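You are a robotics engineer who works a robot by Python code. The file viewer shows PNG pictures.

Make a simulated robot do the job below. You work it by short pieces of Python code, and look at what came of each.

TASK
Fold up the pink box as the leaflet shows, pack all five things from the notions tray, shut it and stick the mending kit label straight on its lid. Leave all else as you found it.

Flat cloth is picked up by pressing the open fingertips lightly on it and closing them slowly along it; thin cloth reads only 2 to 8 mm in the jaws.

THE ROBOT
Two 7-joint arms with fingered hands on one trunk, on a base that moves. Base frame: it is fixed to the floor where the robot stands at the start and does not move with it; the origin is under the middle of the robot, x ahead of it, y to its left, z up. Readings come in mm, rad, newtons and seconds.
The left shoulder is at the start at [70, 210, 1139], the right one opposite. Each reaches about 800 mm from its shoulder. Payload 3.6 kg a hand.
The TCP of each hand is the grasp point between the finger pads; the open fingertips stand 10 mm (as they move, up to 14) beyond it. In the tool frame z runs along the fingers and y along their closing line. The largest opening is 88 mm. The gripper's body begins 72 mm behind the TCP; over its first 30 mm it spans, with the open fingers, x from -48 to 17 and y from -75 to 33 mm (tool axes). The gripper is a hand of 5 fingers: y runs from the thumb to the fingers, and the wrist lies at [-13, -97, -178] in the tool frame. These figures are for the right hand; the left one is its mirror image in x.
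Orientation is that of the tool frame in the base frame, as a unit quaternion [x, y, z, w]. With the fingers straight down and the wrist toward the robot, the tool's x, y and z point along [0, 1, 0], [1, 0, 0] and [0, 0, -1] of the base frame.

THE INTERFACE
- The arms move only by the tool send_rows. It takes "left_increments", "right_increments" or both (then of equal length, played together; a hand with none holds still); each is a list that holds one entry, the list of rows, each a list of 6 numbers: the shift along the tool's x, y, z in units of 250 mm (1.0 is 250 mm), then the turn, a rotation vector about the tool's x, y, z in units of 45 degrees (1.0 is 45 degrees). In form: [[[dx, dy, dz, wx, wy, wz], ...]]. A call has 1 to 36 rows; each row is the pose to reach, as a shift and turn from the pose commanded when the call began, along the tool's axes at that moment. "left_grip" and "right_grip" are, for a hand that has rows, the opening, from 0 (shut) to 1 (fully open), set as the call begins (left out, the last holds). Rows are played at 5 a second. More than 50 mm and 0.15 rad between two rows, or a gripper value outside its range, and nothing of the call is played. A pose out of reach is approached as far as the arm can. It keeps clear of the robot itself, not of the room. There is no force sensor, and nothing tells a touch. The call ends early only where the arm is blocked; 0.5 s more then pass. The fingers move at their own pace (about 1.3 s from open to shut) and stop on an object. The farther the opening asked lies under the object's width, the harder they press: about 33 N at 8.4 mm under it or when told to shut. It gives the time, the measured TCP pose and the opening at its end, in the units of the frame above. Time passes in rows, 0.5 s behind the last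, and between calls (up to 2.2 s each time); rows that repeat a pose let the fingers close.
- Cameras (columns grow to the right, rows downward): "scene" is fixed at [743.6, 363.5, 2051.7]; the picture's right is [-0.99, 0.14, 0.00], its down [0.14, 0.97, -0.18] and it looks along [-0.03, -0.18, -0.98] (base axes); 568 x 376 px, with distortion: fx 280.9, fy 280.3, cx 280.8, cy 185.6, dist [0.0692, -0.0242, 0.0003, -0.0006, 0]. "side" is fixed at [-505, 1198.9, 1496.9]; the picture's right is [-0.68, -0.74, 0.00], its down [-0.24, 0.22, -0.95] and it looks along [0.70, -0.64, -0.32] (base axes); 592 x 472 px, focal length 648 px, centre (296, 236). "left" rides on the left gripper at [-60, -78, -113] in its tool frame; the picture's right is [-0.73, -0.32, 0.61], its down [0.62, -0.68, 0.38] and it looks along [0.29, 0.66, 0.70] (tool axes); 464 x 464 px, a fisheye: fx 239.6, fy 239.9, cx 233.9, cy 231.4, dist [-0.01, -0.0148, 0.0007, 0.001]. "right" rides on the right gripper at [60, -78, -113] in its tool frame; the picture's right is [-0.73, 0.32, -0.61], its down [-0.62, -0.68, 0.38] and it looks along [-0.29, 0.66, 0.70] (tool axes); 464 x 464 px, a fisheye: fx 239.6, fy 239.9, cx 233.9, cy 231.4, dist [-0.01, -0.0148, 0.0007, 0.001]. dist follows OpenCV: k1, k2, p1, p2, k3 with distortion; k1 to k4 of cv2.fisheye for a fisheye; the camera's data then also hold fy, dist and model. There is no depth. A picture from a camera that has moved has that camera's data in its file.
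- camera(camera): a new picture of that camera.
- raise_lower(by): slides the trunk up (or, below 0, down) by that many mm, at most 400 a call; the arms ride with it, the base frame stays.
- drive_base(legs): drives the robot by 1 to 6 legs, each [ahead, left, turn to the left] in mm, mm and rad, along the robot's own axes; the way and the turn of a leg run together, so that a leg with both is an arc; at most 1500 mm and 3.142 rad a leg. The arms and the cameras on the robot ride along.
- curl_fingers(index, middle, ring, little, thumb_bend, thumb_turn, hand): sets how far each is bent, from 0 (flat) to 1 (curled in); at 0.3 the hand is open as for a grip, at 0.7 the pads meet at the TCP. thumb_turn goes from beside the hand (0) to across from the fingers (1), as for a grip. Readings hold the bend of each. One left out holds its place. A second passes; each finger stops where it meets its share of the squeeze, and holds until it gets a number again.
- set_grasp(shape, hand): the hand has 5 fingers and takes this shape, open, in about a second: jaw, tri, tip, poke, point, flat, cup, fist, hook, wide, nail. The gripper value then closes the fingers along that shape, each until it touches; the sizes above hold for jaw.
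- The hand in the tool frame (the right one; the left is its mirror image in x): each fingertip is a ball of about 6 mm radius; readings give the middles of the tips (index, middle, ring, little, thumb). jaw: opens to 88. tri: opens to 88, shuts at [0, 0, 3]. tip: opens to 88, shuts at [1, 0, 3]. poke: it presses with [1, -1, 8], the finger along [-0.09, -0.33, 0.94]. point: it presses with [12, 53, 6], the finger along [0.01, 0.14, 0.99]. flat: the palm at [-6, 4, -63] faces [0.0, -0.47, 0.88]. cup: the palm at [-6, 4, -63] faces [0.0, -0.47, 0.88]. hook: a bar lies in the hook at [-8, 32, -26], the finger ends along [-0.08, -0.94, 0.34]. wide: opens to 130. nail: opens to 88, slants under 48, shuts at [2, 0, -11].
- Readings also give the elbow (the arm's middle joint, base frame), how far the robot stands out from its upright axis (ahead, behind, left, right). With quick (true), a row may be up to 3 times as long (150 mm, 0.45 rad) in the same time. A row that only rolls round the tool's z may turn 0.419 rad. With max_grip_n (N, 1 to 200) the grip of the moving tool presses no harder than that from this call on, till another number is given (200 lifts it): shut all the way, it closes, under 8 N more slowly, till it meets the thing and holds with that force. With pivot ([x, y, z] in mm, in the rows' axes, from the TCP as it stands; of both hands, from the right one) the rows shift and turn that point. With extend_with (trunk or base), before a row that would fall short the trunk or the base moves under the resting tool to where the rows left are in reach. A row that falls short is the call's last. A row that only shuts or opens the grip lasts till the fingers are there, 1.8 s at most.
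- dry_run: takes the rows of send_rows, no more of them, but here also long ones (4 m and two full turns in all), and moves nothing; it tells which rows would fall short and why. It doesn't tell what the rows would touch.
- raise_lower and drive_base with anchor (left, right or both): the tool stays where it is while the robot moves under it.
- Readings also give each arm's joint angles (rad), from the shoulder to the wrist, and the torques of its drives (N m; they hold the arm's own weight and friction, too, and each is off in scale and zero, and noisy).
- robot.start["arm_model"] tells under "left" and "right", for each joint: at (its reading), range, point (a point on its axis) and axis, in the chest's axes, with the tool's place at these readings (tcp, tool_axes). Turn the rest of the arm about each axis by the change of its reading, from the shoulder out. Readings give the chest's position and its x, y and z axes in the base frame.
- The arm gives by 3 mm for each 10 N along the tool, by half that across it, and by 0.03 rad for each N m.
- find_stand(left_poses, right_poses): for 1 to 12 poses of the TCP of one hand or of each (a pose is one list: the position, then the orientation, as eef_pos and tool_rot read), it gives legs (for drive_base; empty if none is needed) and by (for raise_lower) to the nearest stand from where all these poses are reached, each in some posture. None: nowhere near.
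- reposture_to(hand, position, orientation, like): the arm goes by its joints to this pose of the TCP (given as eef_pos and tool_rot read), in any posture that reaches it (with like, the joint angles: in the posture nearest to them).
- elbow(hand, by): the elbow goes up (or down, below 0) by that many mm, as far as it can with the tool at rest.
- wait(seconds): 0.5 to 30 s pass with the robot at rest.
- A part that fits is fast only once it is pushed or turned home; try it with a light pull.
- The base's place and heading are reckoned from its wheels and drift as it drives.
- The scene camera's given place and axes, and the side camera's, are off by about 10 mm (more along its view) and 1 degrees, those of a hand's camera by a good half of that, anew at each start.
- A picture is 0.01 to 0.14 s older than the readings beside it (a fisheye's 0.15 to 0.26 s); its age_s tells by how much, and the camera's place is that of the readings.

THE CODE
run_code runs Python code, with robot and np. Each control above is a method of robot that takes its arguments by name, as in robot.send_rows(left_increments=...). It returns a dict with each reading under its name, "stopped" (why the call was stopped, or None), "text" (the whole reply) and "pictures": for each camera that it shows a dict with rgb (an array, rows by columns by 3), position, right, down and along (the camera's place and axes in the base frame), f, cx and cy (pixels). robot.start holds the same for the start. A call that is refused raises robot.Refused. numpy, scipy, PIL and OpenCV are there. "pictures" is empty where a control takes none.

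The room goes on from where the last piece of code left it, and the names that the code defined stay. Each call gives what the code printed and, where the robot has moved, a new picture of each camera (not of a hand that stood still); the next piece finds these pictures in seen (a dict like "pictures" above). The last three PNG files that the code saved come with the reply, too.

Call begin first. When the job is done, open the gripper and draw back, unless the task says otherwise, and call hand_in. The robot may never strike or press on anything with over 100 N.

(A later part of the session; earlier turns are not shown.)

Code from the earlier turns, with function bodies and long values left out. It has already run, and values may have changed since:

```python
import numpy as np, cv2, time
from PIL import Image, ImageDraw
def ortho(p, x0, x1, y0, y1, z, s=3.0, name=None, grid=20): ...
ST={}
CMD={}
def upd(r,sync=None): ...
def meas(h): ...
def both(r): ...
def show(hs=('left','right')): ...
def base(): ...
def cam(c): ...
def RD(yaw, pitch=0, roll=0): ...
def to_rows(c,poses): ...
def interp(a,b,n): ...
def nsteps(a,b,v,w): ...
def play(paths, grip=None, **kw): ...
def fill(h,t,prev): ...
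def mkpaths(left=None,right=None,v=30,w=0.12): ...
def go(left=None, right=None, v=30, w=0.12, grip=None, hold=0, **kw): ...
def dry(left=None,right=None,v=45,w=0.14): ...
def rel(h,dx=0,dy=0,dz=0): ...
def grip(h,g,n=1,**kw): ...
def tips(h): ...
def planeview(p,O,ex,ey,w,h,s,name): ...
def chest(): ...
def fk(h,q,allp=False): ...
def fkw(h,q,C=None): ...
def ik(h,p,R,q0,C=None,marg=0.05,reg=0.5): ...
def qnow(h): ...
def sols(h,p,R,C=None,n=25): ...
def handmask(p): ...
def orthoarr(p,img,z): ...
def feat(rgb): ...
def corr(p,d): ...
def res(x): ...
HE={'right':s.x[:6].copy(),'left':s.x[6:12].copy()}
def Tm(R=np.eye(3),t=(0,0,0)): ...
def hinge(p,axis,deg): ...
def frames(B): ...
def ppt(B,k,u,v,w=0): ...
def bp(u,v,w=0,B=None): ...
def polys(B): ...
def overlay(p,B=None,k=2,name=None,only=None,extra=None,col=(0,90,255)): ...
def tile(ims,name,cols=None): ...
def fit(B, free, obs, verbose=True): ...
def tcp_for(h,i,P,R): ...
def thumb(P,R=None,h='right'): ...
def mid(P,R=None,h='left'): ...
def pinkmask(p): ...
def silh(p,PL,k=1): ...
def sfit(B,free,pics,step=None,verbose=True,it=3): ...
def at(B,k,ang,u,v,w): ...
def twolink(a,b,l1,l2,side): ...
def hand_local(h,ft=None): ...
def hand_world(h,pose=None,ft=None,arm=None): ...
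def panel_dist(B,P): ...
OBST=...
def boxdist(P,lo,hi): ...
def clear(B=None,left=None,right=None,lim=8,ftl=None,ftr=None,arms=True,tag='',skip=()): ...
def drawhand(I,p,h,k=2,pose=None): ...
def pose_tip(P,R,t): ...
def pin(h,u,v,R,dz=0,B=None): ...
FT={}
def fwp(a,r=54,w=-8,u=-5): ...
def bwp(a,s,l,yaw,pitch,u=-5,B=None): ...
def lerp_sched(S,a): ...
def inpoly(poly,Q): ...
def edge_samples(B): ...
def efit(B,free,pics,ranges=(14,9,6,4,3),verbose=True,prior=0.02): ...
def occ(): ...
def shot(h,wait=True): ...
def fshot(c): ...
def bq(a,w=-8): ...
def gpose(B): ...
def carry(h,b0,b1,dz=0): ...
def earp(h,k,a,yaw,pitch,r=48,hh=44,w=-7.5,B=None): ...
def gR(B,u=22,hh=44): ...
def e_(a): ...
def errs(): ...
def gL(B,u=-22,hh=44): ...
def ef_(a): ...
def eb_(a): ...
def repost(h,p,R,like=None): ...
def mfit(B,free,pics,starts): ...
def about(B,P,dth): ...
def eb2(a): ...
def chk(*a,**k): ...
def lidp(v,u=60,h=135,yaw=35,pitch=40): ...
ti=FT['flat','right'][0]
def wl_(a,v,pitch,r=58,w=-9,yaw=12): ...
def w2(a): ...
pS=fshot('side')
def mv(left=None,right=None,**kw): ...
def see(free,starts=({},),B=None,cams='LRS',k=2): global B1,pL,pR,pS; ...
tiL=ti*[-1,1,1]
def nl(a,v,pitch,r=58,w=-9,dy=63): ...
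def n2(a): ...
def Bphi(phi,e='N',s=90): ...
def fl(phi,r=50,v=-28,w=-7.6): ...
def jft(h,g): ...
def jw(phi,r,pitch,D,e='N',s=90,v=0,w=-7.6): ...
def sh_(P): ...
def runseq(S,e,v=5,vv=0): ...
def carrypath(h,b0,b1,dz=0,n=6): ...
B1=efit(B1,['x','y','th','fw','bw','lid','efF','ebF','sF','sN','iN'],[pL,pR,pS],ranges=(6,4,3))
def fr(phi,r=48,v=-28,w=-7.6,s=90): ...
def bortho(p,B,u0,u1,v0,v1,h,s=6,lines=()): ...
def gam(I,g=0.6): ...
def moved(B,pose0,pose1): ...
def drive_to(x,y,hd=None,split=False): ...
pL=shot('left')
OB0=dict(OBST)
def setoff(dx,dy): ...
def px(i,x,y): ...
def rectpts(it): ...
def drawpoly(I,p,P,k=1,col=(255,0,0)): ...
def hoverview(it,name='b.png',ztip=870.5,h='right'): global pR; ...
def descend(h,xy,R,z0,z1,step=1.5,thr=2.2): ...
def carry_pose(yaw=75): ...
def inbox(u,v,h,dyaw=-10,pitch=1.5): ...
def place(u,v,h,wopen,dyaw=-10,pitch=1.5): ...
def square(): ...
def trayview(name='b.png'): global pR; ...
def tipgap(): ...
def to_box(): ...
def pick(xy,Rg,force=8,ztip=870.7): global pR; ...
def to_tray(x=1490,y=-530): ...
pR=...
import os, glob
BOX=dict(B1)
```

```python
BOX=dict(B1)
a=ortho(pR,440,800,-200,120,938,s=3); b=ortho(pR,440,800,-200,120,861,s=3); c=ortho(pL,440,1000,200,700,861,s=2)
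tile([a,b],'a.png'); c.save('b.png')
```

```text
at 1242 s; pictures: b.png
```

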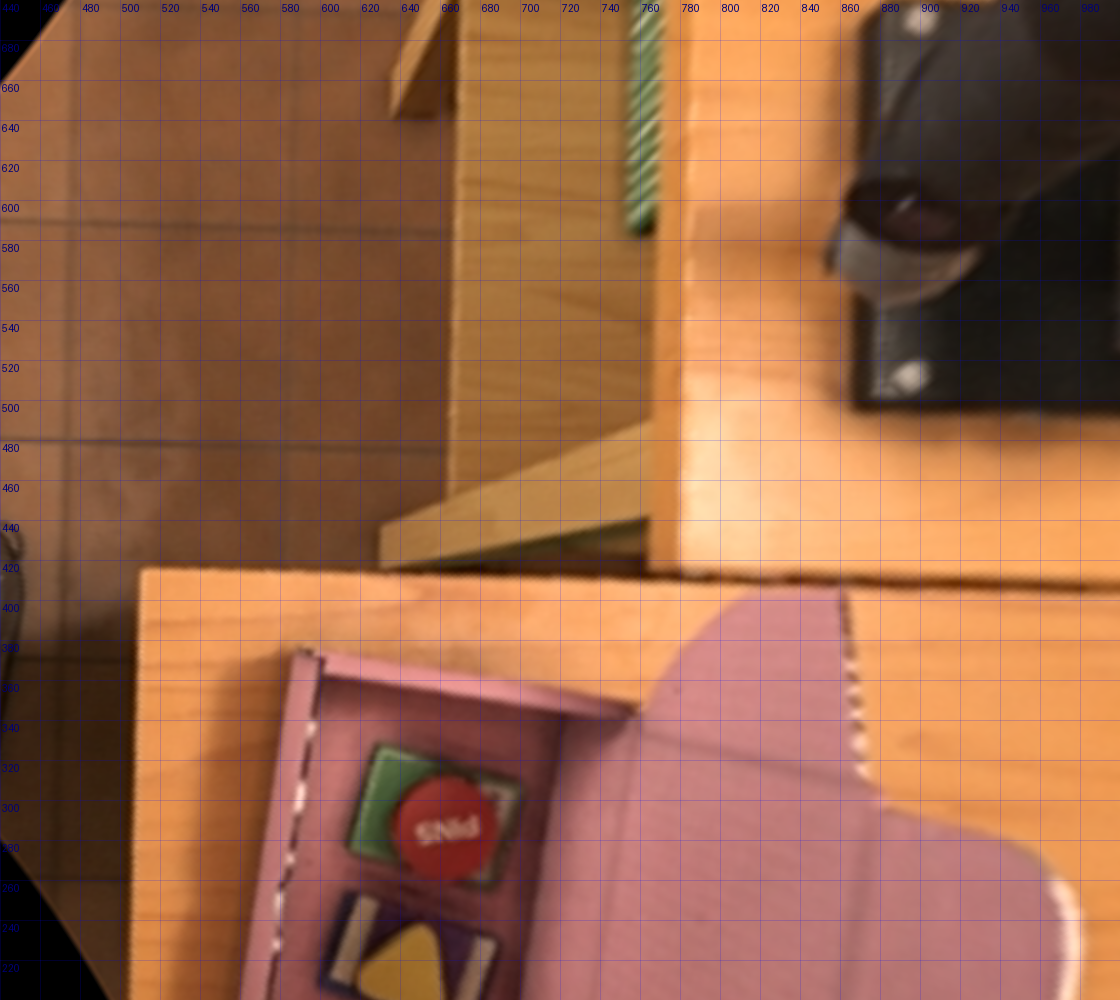

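View /workdir/runs/start0/a.png

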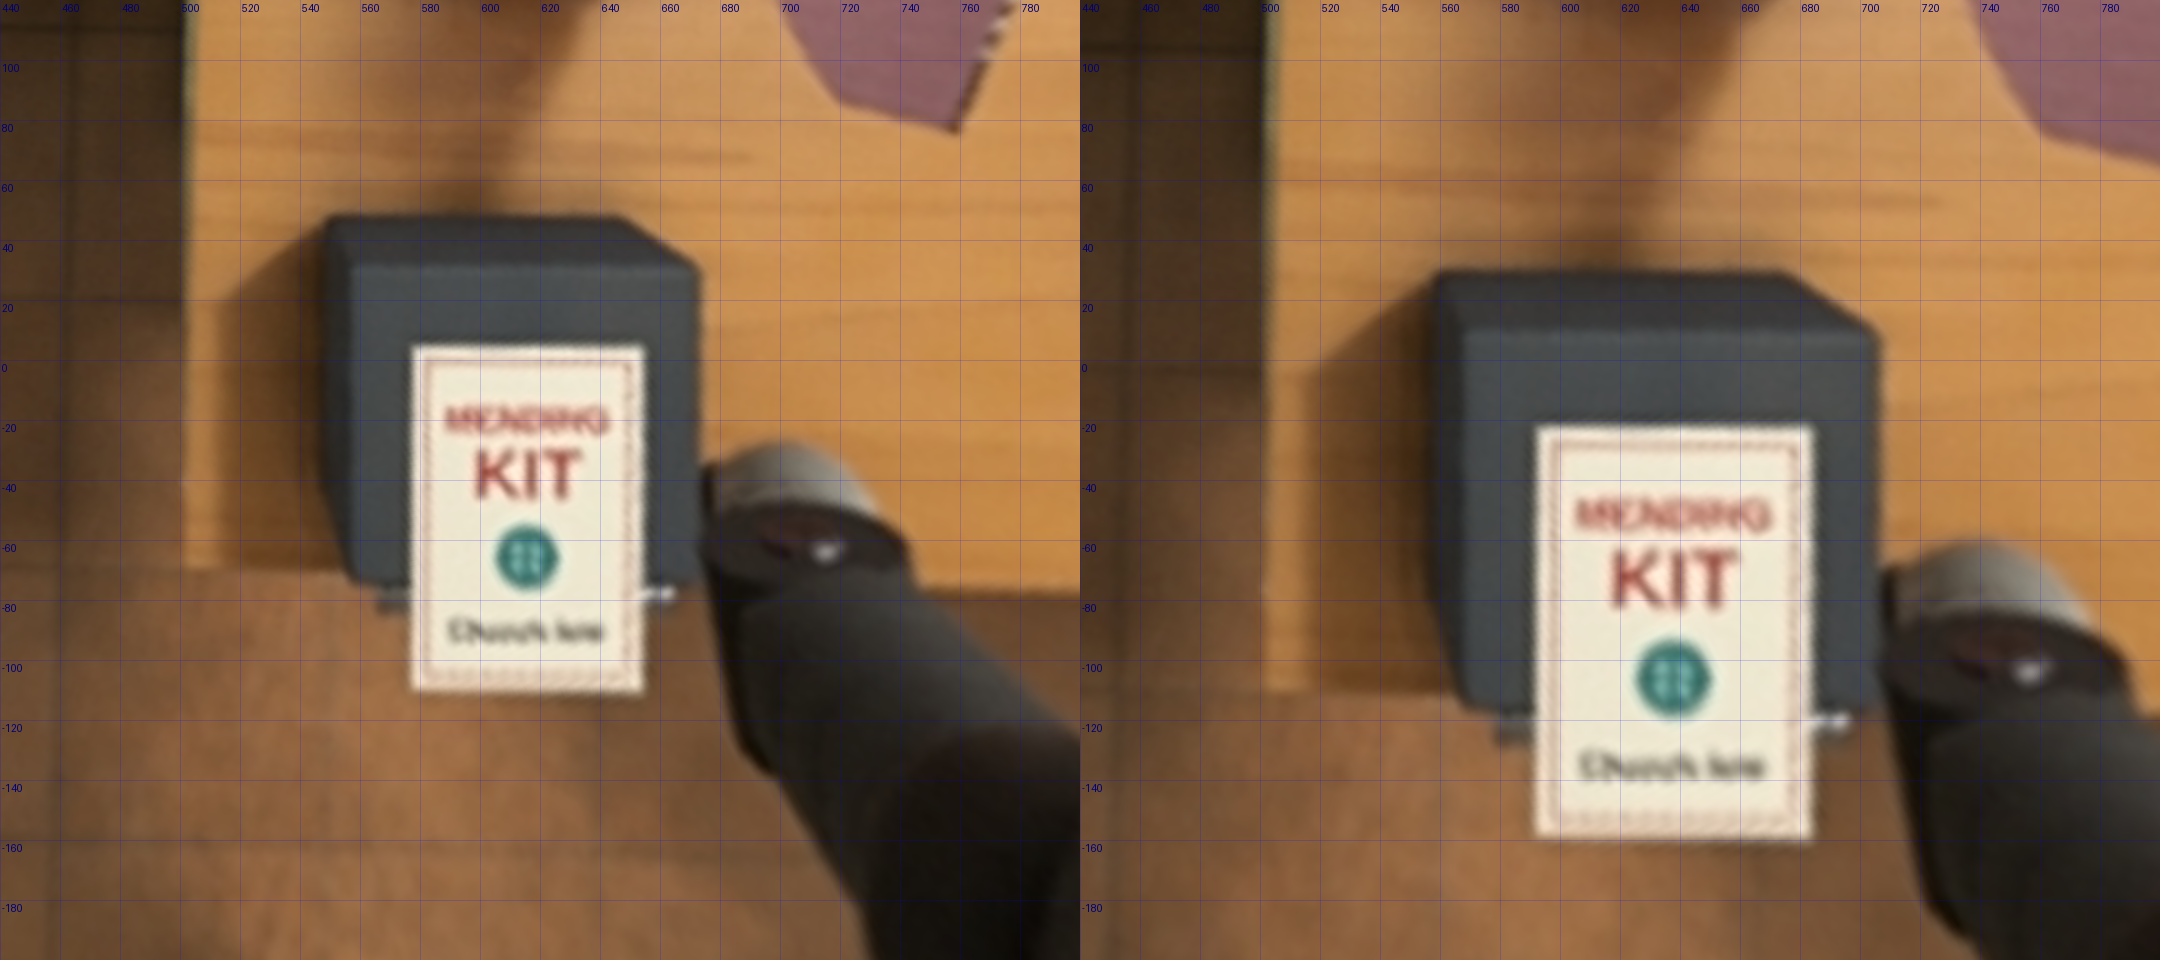

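```python
OBST.update({'table':((501,-110,0),(1760,415,861)),'table2':((778,415,0),(2000,1200,861)),'disp':((555,-112,861),(676,33,940)),'press':((865,495,861),(1200,740,1150)),'leaf':((1000,-30,861),(1420,170,1135))})
DISP0=dict(x0=556,x1=674,y1=32)
th=BOX['th']
mv(left=[(np.array([480,430,1260.]),RD(th+76,3))],right=[(np.array([520,20,1260.]),RD(th+150,20))],v=40)
both(robot.raise_lower(by=-165)); base(); show()
upd(robot.set_grasp(shape='point',hand='right'))
print(ST['right_fingertips'])
```

```text
NOT MOVED: left hand would fall short: row 5, 6, 7 (row 5: joint 4 at its end (1 is at the shoulder); short by 20.0 mm and 0.017 rad; the last pose is in reach with the trunk moved by -150.0 mm; with extend_with the robot looks for a place from which the rows are in reach)
left fingertips at the last pose, as now bent (base frame): [[501.0, 414.0, 1260.0], [506.0, 427.0, 1259.0], [512.0, 440.0, 1263.0], [518.0, 451.0, 1273.0], 
t 1244.1 base [111.1, 337.6, -0.16] chest [110.7, 333.9, 1230.6] out [562.0, 267.0, 528.0, 517.0] trunk [-765.0, 175.0]
left pos [ 630.2  429.  1082.5] err [0. 0. 0.] rot err deg [0. 0. 0.] w 34.2 q [1.91, 1.04, -1.88, 2.22, 1.02, -1.1, 1.2] elb [421.7, 749.5, 1280.4]
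right pos [ 582.9   94.1 1075.8] err [0. 0. 0.] rot err deg [0. 0. 0.] w 48.4 q [1.97, 0.96, -1.98, 2.19, 1.01, -1.04, 1.24] elb [293.3, -147.0, 1296.6]
[[12.0, 55.6, -2.1], [-8.2, -7.5, -43.5], [-20.9, -9.4, -49.7], [-32.3, -9.4, -50.6], [15.9, 27.4, -22.3]]
at 1246 s; pictures: scene, right, left, side
```

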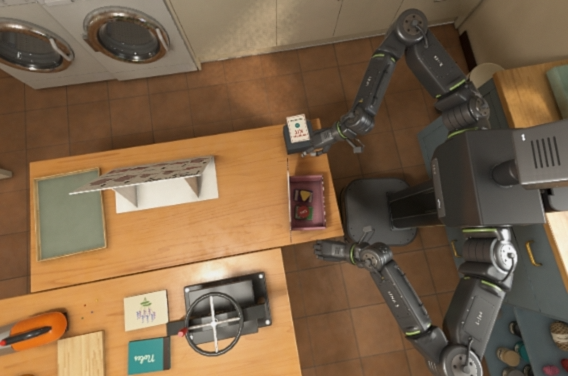

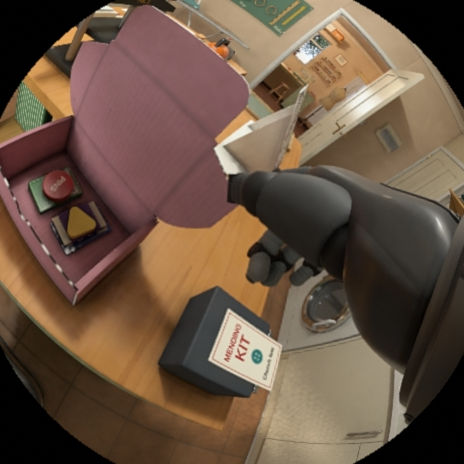

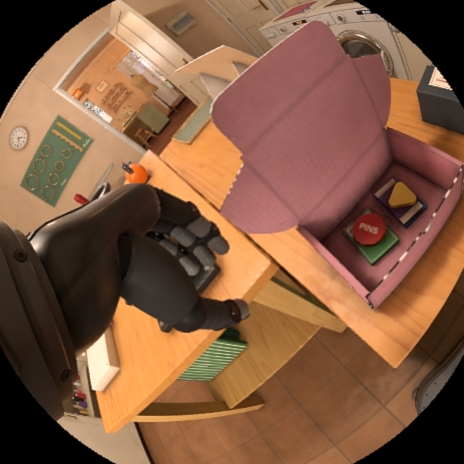

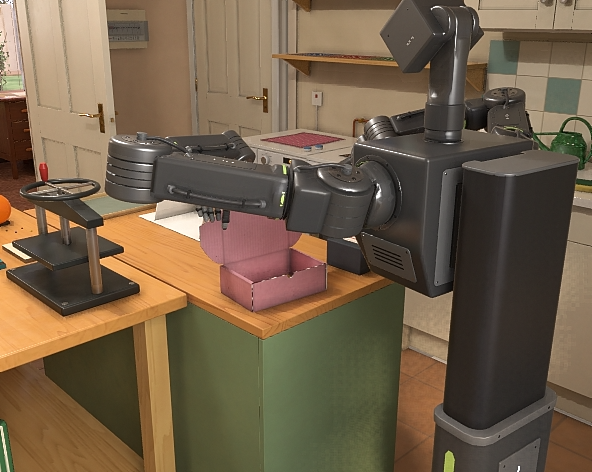

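```python
see(['x','y','th','lid','tuck','dN','dF'],B=BOX,cams='LR')
BOX=dict(B1); th=BOX['th']
pti=np.array([12,55.6,-2.1]); ptiL=pti*[-1,1,1]
Rh=RD(th+76,3); Ph=ppt(BOX,'fw',40,-112,-0.8)
def flap_pt(B,side,d,r=50,a=65,w=-7.6):
    sg=1 if side=='F' else -1
    return ppt(dict(B,**{'d'+side:d}),'d'+side,sg*(97+r),138.3+a,w)
Rp=RD(th+175,42)
for d in (-15,0,30,60,90):
    pose=pose_tip(flap_pt(BOX,'F',d),Rp,pti)
    clear(dict(BOX,dF=max(d,0)),left=(Ph,Rh),right=pose,ftl=jft('left',0.02),tag=f'{d} {pose[0].round()}',lim=12,skip=('fw',))
    print(ik('right',*pose,qnow('right'),reg=2.))
```

```text
{'x': 642.0, 'y': 256.9, 'th': -98.1, 'lid': -4.7, 'tuck': 4.2, 'dN': -3.3, 'dF': 3.1} 535.0
-15 [715.  61. 958.] hands 159 (ix1/ixT) right IK err 22 q [1.27, 0.47, -1.77, 0.47, 0.02, 1.36, 1.19] | R-dF:ix2=11
(array([ 1.3,  0.5, -1.8,  0.5,  0. ,  1.4,  1.2]), np.float64(21.60510731512998))
0 [702.  59. 959.] hands 151 (ix1/ixT) right IK err 16 q [1.27, 0.51, -1.77, 0.53, 0.02, 1.36, 1.19] | R-dF:ix3=0,ixT=1,ix2=1
(array([ 1.3,  0.5, -1.8,  0.5,  0. ,  1.4,  1.2]), np.float64(16.02774875254757))
30 [676.  65. 961.] hands 131 (ix0/ixT) right IK err 3 q [1.29, 0.57, -1.82, 0.64, 0.06, 1.36, 1.16] | R-dF:ixT=1,ix3=4,ix2=7
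(array([ 1.3,  0.6, -1.8,  0.6,  0.1,  1.4,  1.2]), np.float64(3.073884200765201))
60 [658.  84. 962.] hands 106 (ix0/ixT) R-dF:ixT=1,ix3=7
(array([ 1.5,  0.6, -2.2,  0.9,  0.4,  1.3,  1. ]), np.float64(0.18633105507385747))
90 [651. 109. 963.] hands 83 (ix0/ixT) R-dF:ixT=1,ix3=8
(array([ 1.5,  0.6, -2.2,  1. ,  0.4,  1.2,  1. ]), np.float64(0.1519927215463612))
at 1246 s; pictures: scene, right, side, a.png
```

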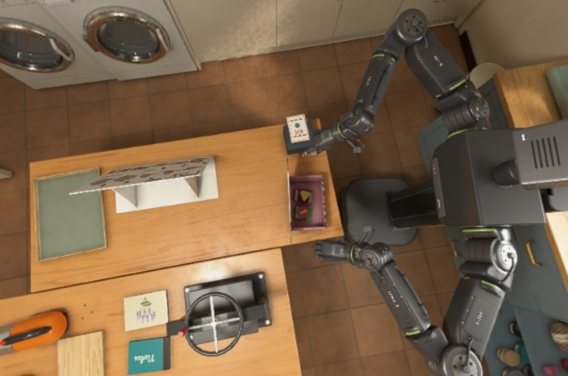

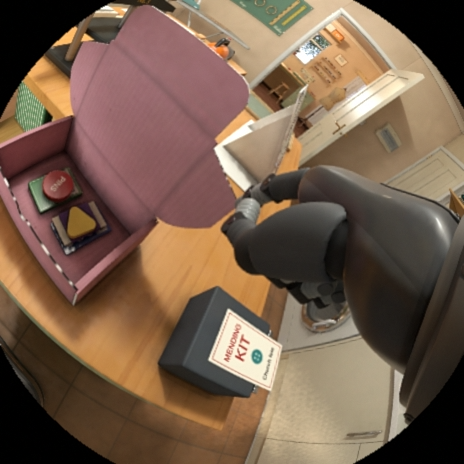

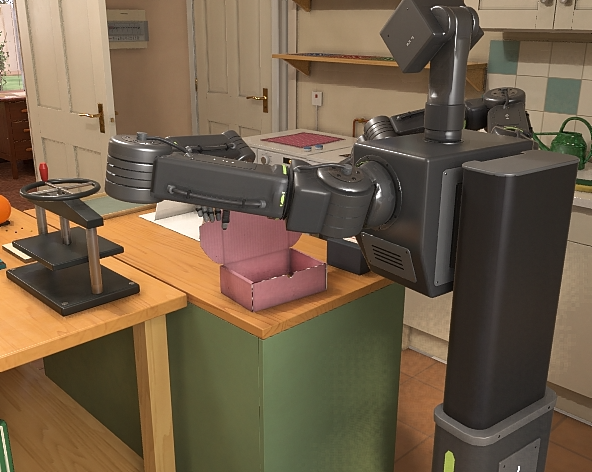

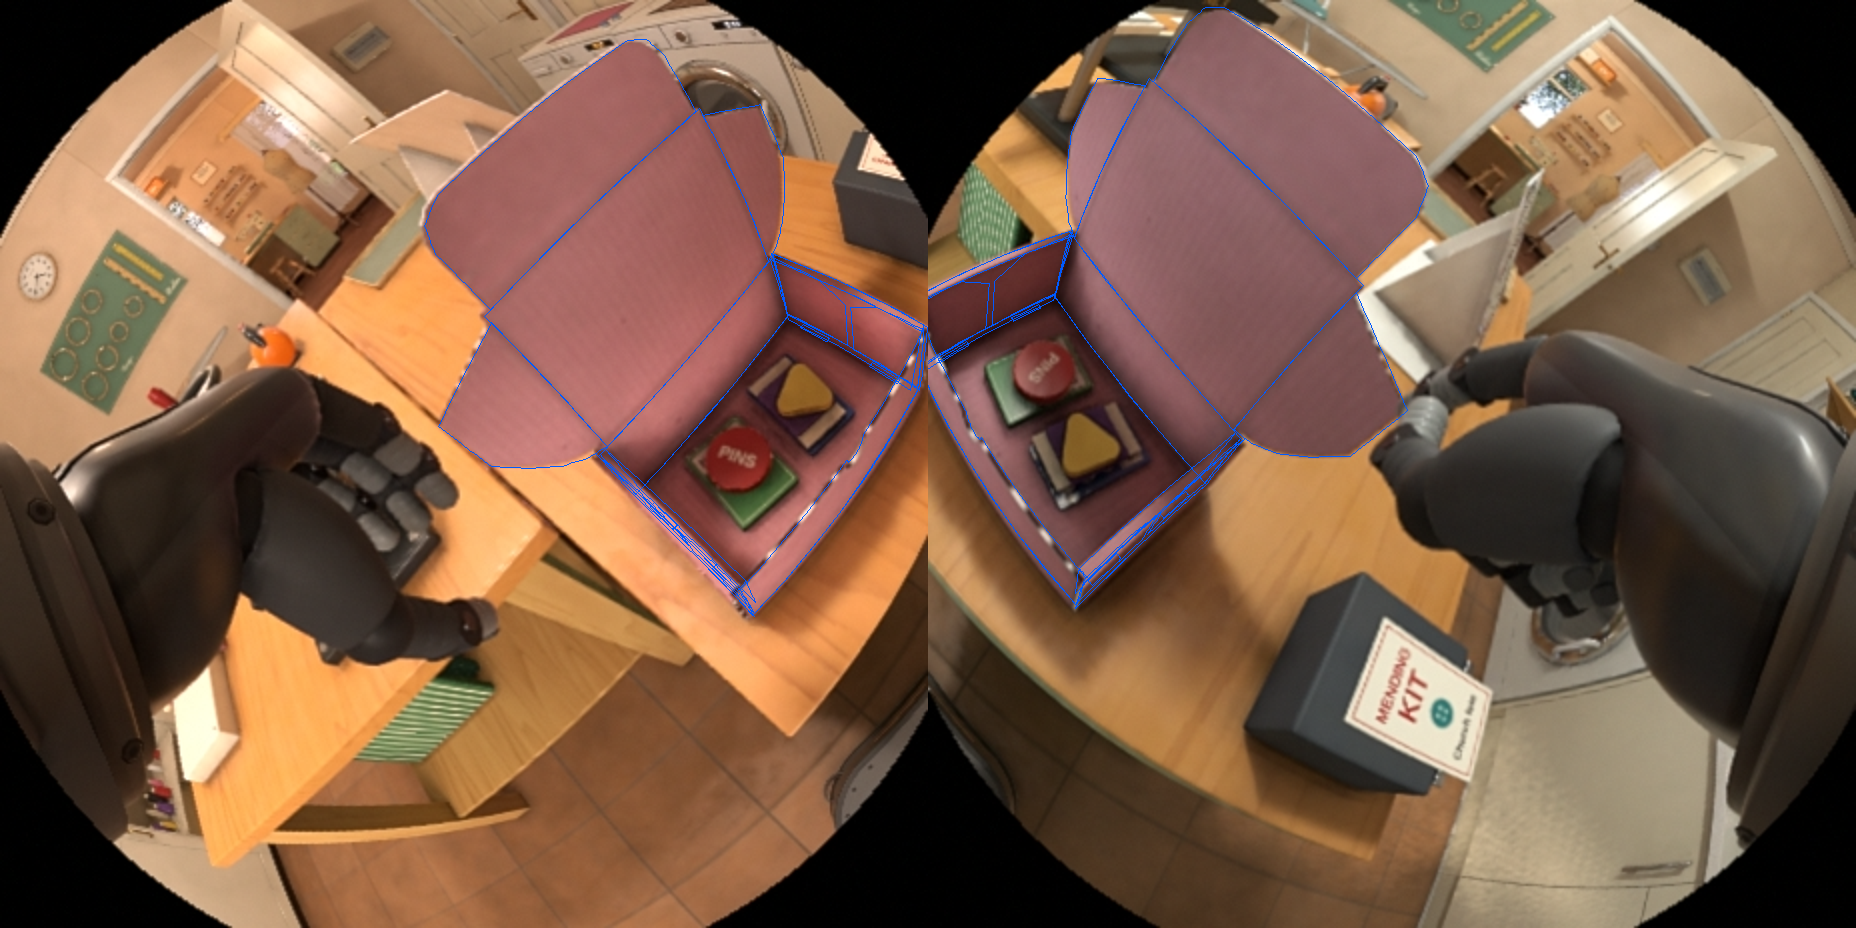

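```python
assert mv(right=[(np.array([560,20,1090.]),RD(th+140,5))],v=30)
upd(robot.set_grasp(shape='flat',hand='right')); print(ST['right_bend'])
upd(robot.curl_fingers(index=0.1,middle=1,ring=1,little=1,hand='right'))
print(ST['right_fingertips'],ST['right_bend'])
ti1=np.array(ST['right_fingertips'][0])
for yaw,pit in ((160,0),(165,-10),(170,-15)):
  Rp=RD(th+yaw,pit)
  for d in (-15,0,30,60,90):
    pose=pose_tip(flap_pt(BOX,'F',d),Rp,ti1)
    clear(dict(BOX,dF=max(d,0)),left=(Ph,Rh),right=pose,ftl=jft('left',0.02),tag=f'{yaw} {d} {pose[0].round()} {ik("right",*pose,qnow("right"),reg=2.)[0].round(2).tolist()}',lim=12,skip=('fw',))
```

```text
[0.04, 0.06, 0.09, 0.21, 0.33, 0.12]
[[7.7, 73.1, -12.0], [-9.3, 69.8, -1.0], [-30.9, 63.3, -3.6], [-50.6, 44.0, -13.9], [33.7, 46.8, -38.9]] [0.08, 0.15, 0.18, 0.31, 0.34, 0.06]
160 -15 [684.  34. 985.] [1.54, 0.71, -1.75, 1.11, 2.2, -0.99, -1.06] hands 149 (ix0/thT) R-dF:ix1=5,ix2=5,thT=9
160 0 [671.  32. 986.] [1.55, 0.76, -1.77, 1.2, 2.19, -0.97, -1.03] hands 144 (ix0/thT) R-dF:ix2=-5,ix3=-3,ixT=0
160 30 [646.  39. 987.] [1.59, 0.84, -1.81, 1.37, 2.15, -0.91, -0.95] hands 127 (ix0/thT) R-dF:ixT=0,ix3=0,ix2=0
160 60 [627.  57. 989.] [1.62, 0.88, -1.85, 1.5, 2.11, -0.85, -0.86] hands 104 (ix0/thT) R-dF:ixT=0,ix3=3,ix2=5
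160 90 [620.  82. 989.] [1.64, 0.86, -1.87, 1.58, 2.06, -0.8, -0.76] hands 81 (ix0/thT) R-dF:ixT=0,ix3=4,ix2=8
165 -15 [690.  31. 998.] [1.61, 0.59, -1.81, 0.99, 2.13, -1.15, -1.06] hands 151 (ix0/thT) R-dF:ix1=5,thT=6,ix2=7
165 0 [677.  29. 999.] [1.63, 0.64, -1.83, 1.09, 2.12, -1.12, -1.02] hands 145 (ix0/thT) R-dF:ix2=-5,ix3=-2,ix1=-2
165 30 [ 652.   36. 1000.] [1.67, 0.73, -1.86, 1.27, 2.09, -1.07, -0.94] hands 128 (ix0/thT) R-dF:ix2=0,ix3=0,ixT=0
165 60 [ 633.   54. 1002.] [1.7, 0.76, -1.89, 1.41, 2.05, -1.02, -0.84] hands 105 (ix0/ixT) R-dF:ixT=0,ix3=2,ix2=3
165 90 [ 626.   79. 1002.] [1.72, 0.75, -1.91, 1.49, 2.02, -0.98, -0.75] hands 83 (ix0/ixT) R-dF:ixT=0,ix3=3,ix2=5
170 -15 [ 697.   30. 1004.] [1.62, 0.5, -1.82, 0.88, 2.1, -1.25, -1.14] hands 153 (ix0/thT) R-dF:thT=5,ix1=6,th2=7
170 0 [ 683.   28. 1005.] [1.64, 0.56, -1.84, 0.99, 2.1, -1.22, -1.09] hands 147 (ix0/thT) R-dF:ix1=-4,ix2=-4,ix3=-1
170 30 [ 658.   34. 1007.] [1.69, 0.65, -1.88, 1.19, 2.07, -1.16, -1.0] hands 130 (ix0/thT) R-dF:ix2=0,ix3=0,ixT=0
170 60 [ 640.   53. 1008.] [1.72, 0.69, -1.9, 1.34, 2.04, -1.12, -0.9] hands 105 (ix0/ixT) R-dF:ixT=0,ix3=1,ix2=2
170 90 [ 633.   78. 1009.] [1.73, 0.67, -1.91, 1.41, 2.02, -1.08, -0.82] hands 83 (ix0/ixT) R-dF:ixT=0,ix3=2,ix2=4
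at 1250 s; pictures: scene, right, side
```

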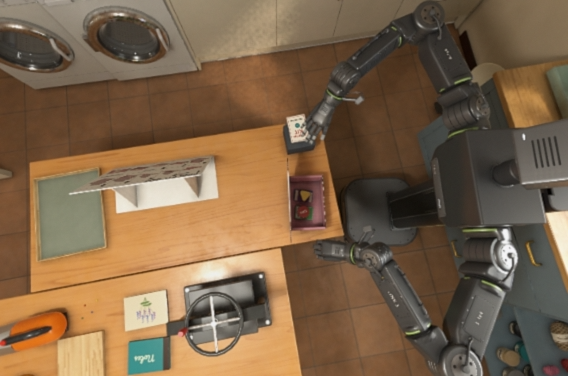

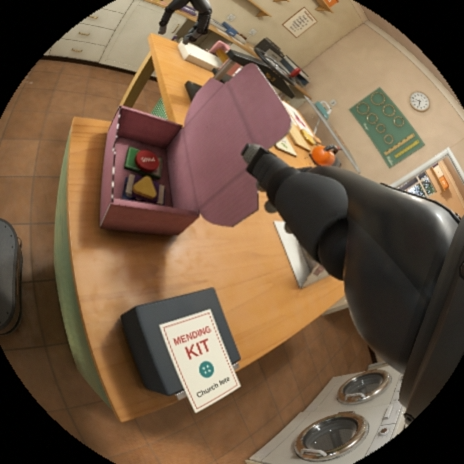

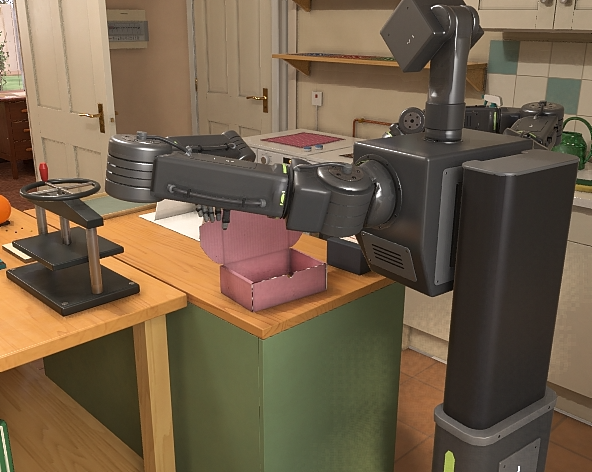

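```python
for i in range(3):
    upd(robot.wait(seconds=1.5)); print(ST['right_fingertips'],ST['right_bend'])
```

```text
[[7.7, 73.1, -12.0], [-8.8, 48.8, 6.5], [-28.2, 44.4, 3.2], [-45.6, 20.4, -8.0], [33.7, 46.8, -38.9]] [0.08, 0.3, 0.34, 0.53, 0.33, 0.16]
[[7.7, 73.1, -12.0], [-8.6, 25.2, 7.1], [-25.2, 21.2, 3.5], [-43.7, 6.9, -9.9], [33.7, 46.8, -38.9]] [0.08, 0.49, 0.54, 0.66, 0.33, 0.17]
[[7.7, 73.1, -12.0], [-8.9, 7.2, 1.5], [-21.8, 2.7, -1.7], [-42.9, 2.4, -10.3], [33.2, 46.8, -39.4]] [0.08, 0.7, 0.72, 0.71, 0.34, 0.11]
at 1255 s; pictures: scene, side
```

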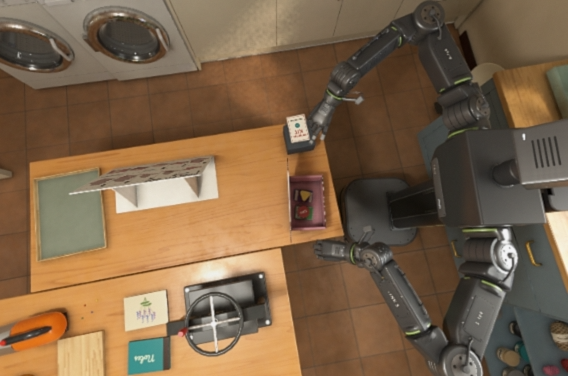

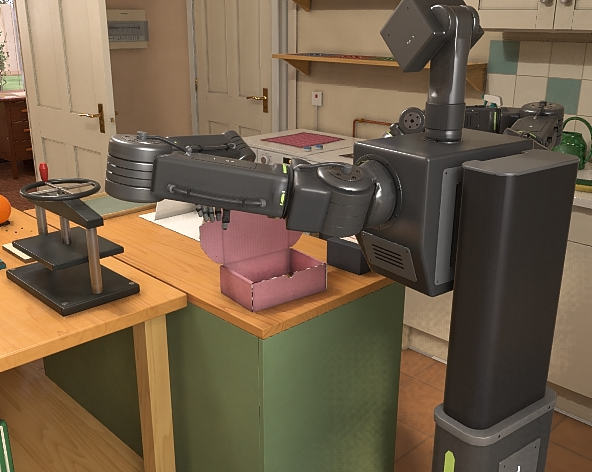

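```python
go(right=[CMD['right']],hold=5,max_grip_n=200)
print(ST['right_fingertips'],ST['right_bend'])
Ph=ppt(BOX,'fw',40,-112,-0.8); Rh=RD(th+77,3)
for dz in (70,40,0):
    clear(BOX,left=(Ph+[0,0,dz],Rh),ftl=jft('left',0.36),tag=str(dz),lim=12)
assert mv(left=[(np.array([575,400,1060.]),Rh),(Ph+[0,0,70],Rh)],v=30,grip={'left':0.36})
assert mv(left=[(Ph+[0,0,40],Rh)],v=15)
see(['x','y','th'],B=BOX,cams='LR')
print(sh_(tips('left')).round(1))
```

```text
[[8.0, 71.9, -11.2], [-7.2, -12.2, -41.8], [-18.7, -16.8, -42.4], [-31.7, -17.9, -40.9], [33.2, 46.8, -39.4]] [0.09, 0.95, 0.93, 0.91, 0.33, 0.18]
70 hands 141 (ix0/ixT) 
40 hands 154 (ix0/ixT) 
0 hands 174 (cam/thT) 
{'x': 641.8, 'y': 256.3, 'th': -98.4} 449.0
[[ 48.4 -48.6  81.5]
 [ 34.9 -44.9  82.1]
 [ 21.8 -41.5  85.8]
 [  8.8 -36.9  94.8]
 [ 34.7 -89.7  80.7]]
at 1261 s; pictures: scene, left, side, a.png
```

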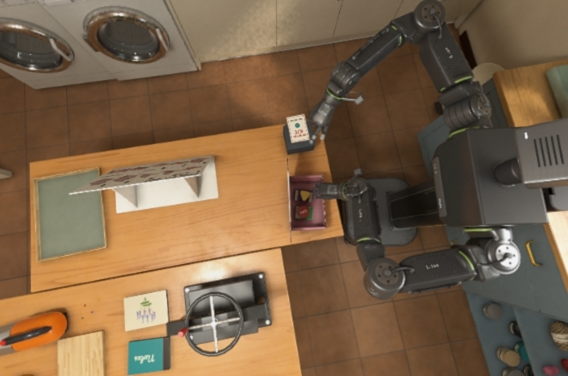

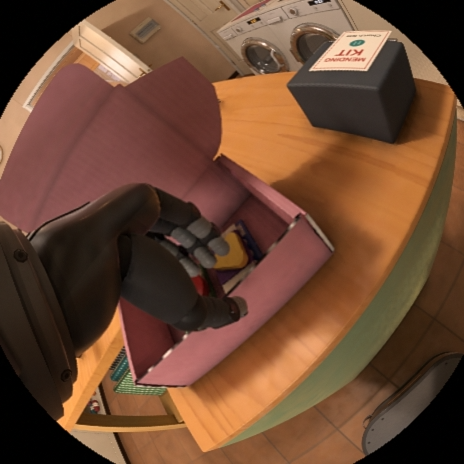

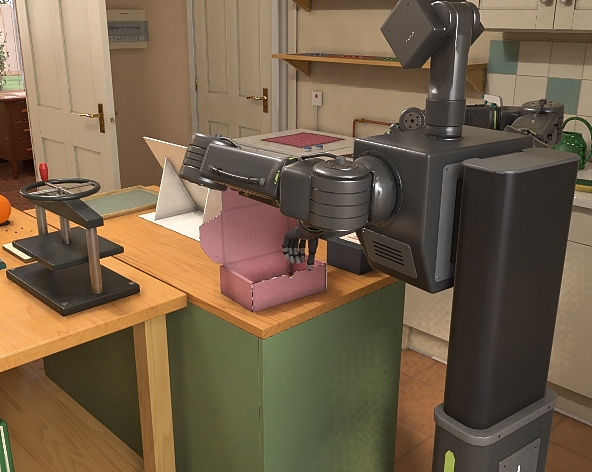

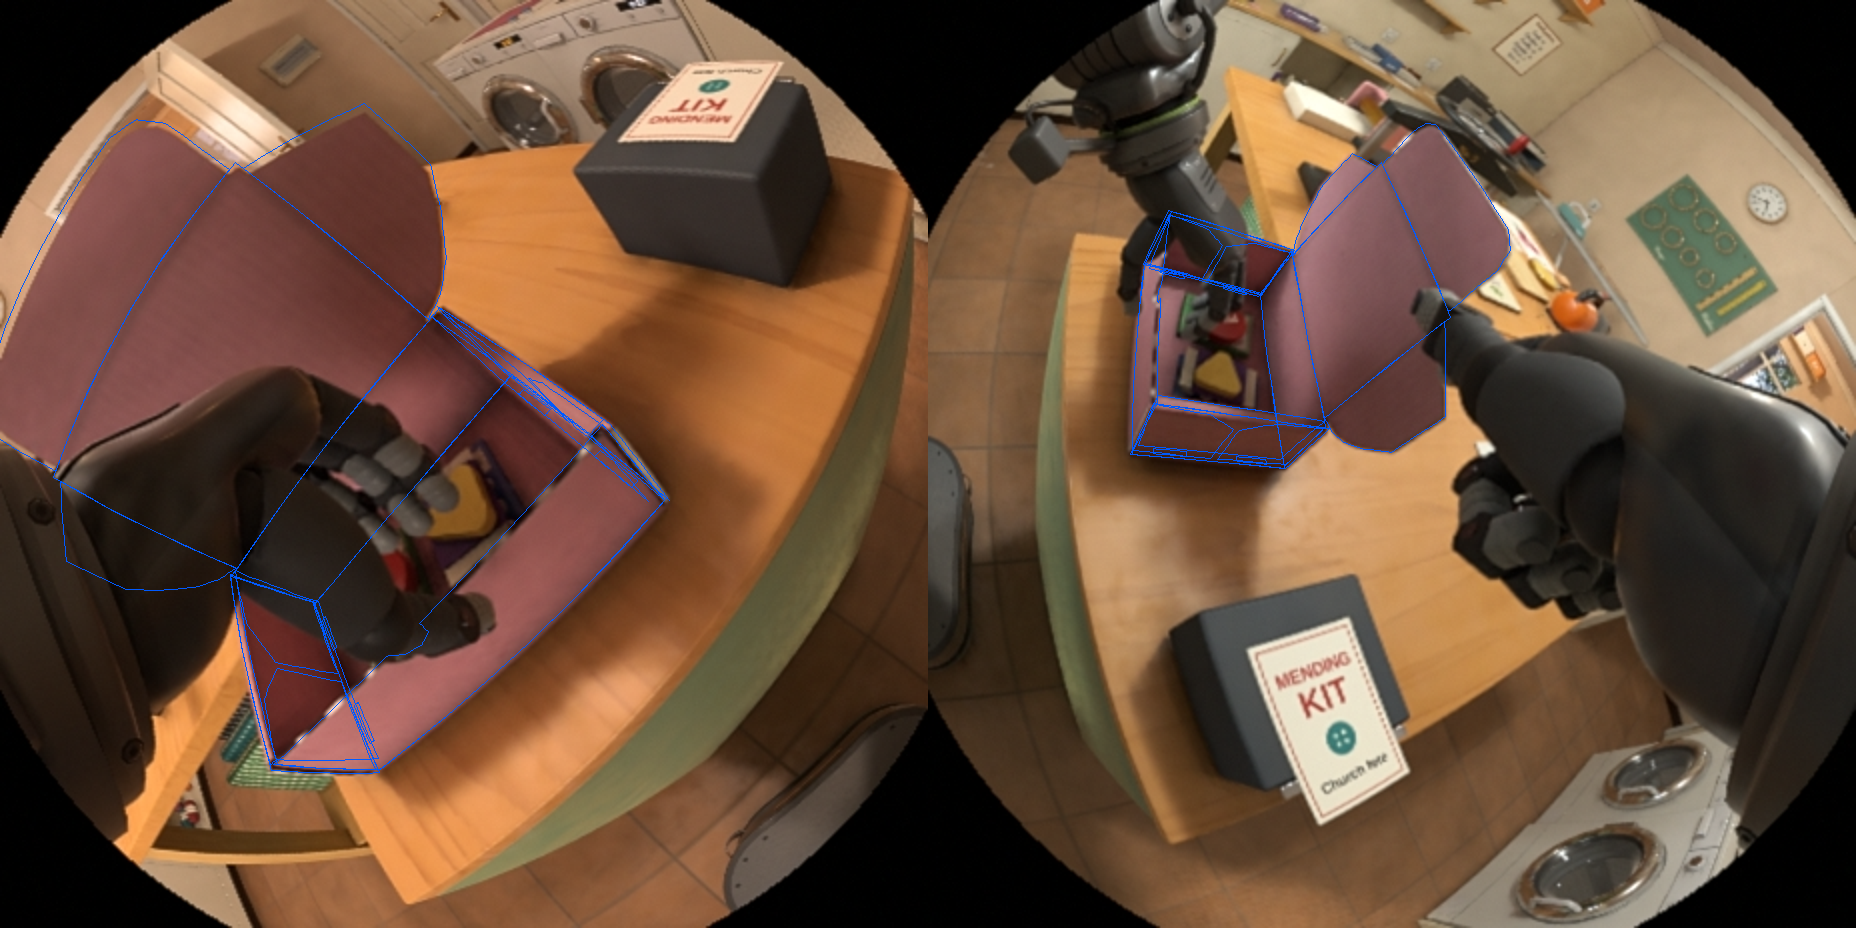

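```python
BOX=dict(B1); th=BOX['th']
Ph=ppt(BOX,'fw',40,-112,-0.8)
assert mv(left=[(Ph,Rh)],v=10,hold=1)
grip('left',0,n=9,max_grip_n=25)
assert mv(left=[(Ph-[0,0,2.5],Rh)],v=3,hold=1)
show(['left'])
see(['x','y','th','lid','dF'],B=BOX,cams='LR')
print(sh_(tips('left')).round(1))
```

```text
left pos [567.4 227.4 906.5] err [-1.3  0.7  2. ] rot err deg [-0.1  0.1  0.1] w 0.0 q [1.54, 0.25, -2.06, 1.9, 0.6, -1.18, 1.83] elb [523.9, 538.7, 1213.6]
{'x': 638.8, 'y': 257.9, 'th': -95.6, 'lid': -5.3, 'dF': -5.8} 432.0
[[ 47.4 -64.8  41.3]
 [ 33.7 -65.4  39.3]
 [ 18.1 -64.8  43.5]
 [  3.8 -61.1  53.3]
 [ 40.8 -74.6  41.1]]
at 1267 s; pictures: scene, left, side, a.png
```

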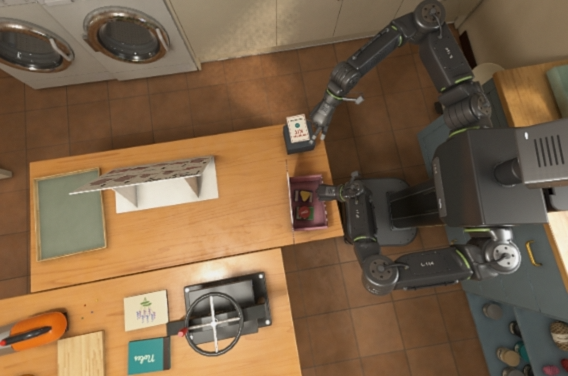

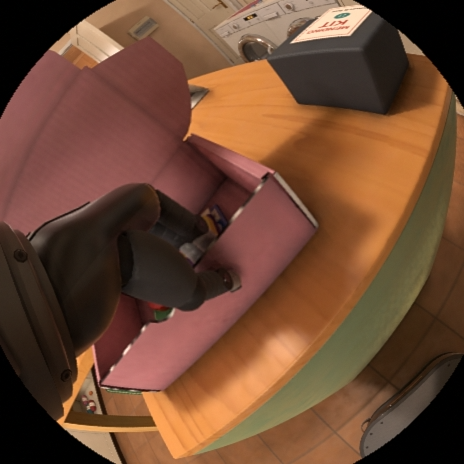

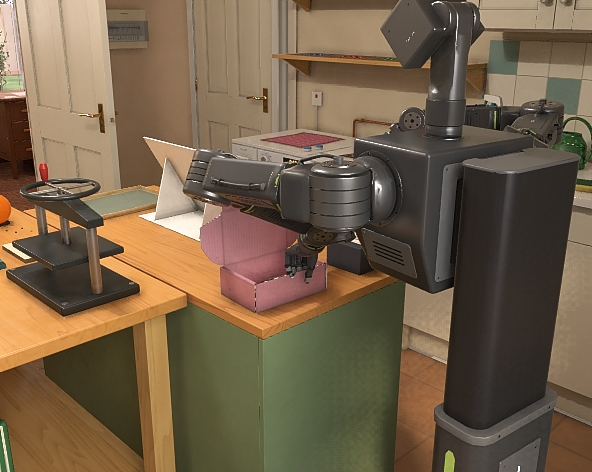

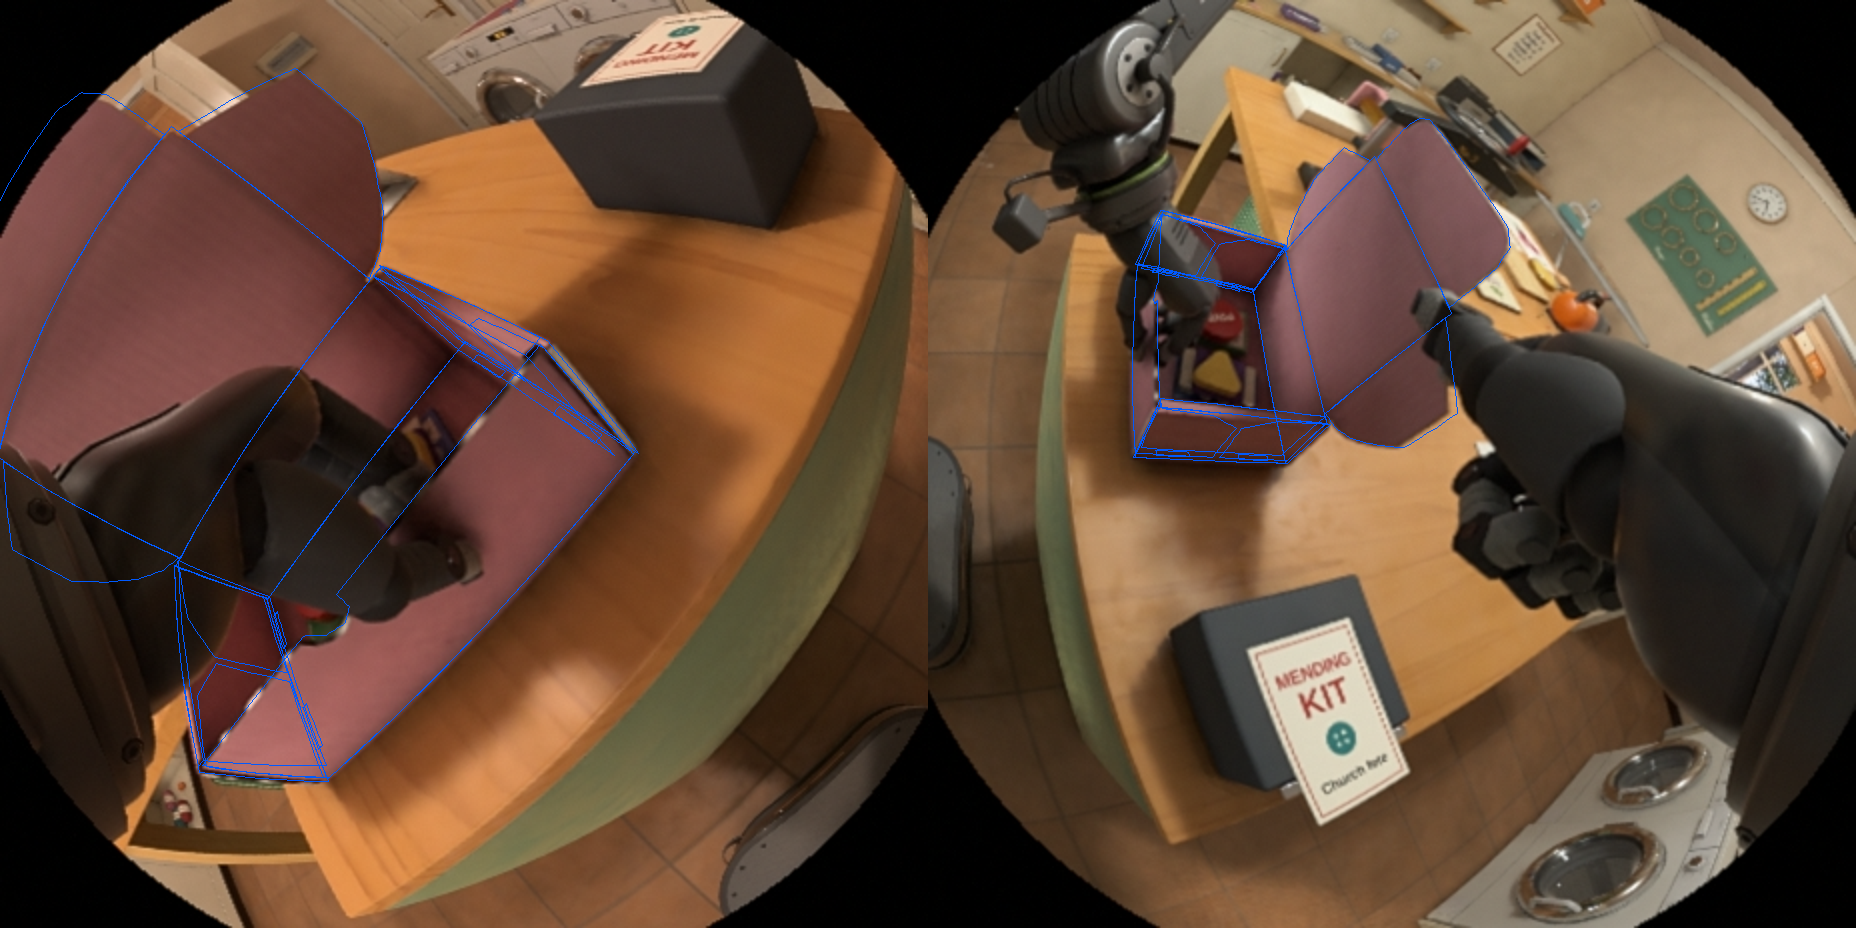

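```python
BOX=dict(B1,dF=0,dN=0,tuck=1,lid=-4.5); th=BOX['th']
upd(robot.curl_fingers(thumb_bend=0.55,thumb_turn=0.6,hand='right')); upd(robot.wait(seconds=1))
print(ST['right_fingertips'],ST['right_bend'])
ti1=np.array(ST['right_fingertips'][0]); Rp=RD(th+160,-5)
W=[pose_tip(flap_pt(BOX,'F',0,r=95,a=80,w=-10),Rp,ti1),pose_tip(flap_pt(BOX,'F',0,r=85,a=64,w=-22),Rp,ti1),pose_tip(flap_pt(BOX,'F',0,r=49,a=64,w=-20),Rp,ti1)]
for p in W: clear(BOX,right=p,lim=14,skip=('fw',),tag=str(p[0].round()))
for d in (0,30,60,90): clear(dict(BOX,dF=d),right=pose_tip(flap_pt(BOX,'F',d,r=49,a=64),Rp,ti1),lim=14,skip=('fw',),tag=str(d))
assert mv(right=W,v=20)
see(['x','y','th','lid'],B=BOX,cams='LR')
```

```text
[[8.0, 71.9, -11.2], [-8.1, -6.1, -48.4], [-21.6, -8.4, -52.9], [-31.6, -9.5, -57.0], [43.8, -23.7, -6.5]] [0.09, 1.0, 1.0, 1.0, 0.45, 0.66]
[ 677.  -10. 1008.] hands 187 (ix0/ixT) 
[689.  -1. 991.] hands 185 (ix1/ixT) 
[691.  35. 991.] hands 162 (ix1/ixT) R-dF:ix1=5,ix2=6,ix3=10
0 hands 152 (ix0/ixT) R-dF:ix2=-6,ix3=-2,ix1=-1
30 hands 131 (ix0/ixT) R-dF:ix2=0,ix3=0,ixT=0
60 hands 106 (ix0/ixT) R-dF:ixT=0,ix3=2,ix2=4
90 hands 84 (ix0/ixT) R-dF:ixT=0,ix3=3,ix2=6
{'x': 640.6, 'y': 258.8, 'th': -95.7, 'lid': -4.9} 456.0
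at 1273 s; pictures: scene, right, side, a.png
```

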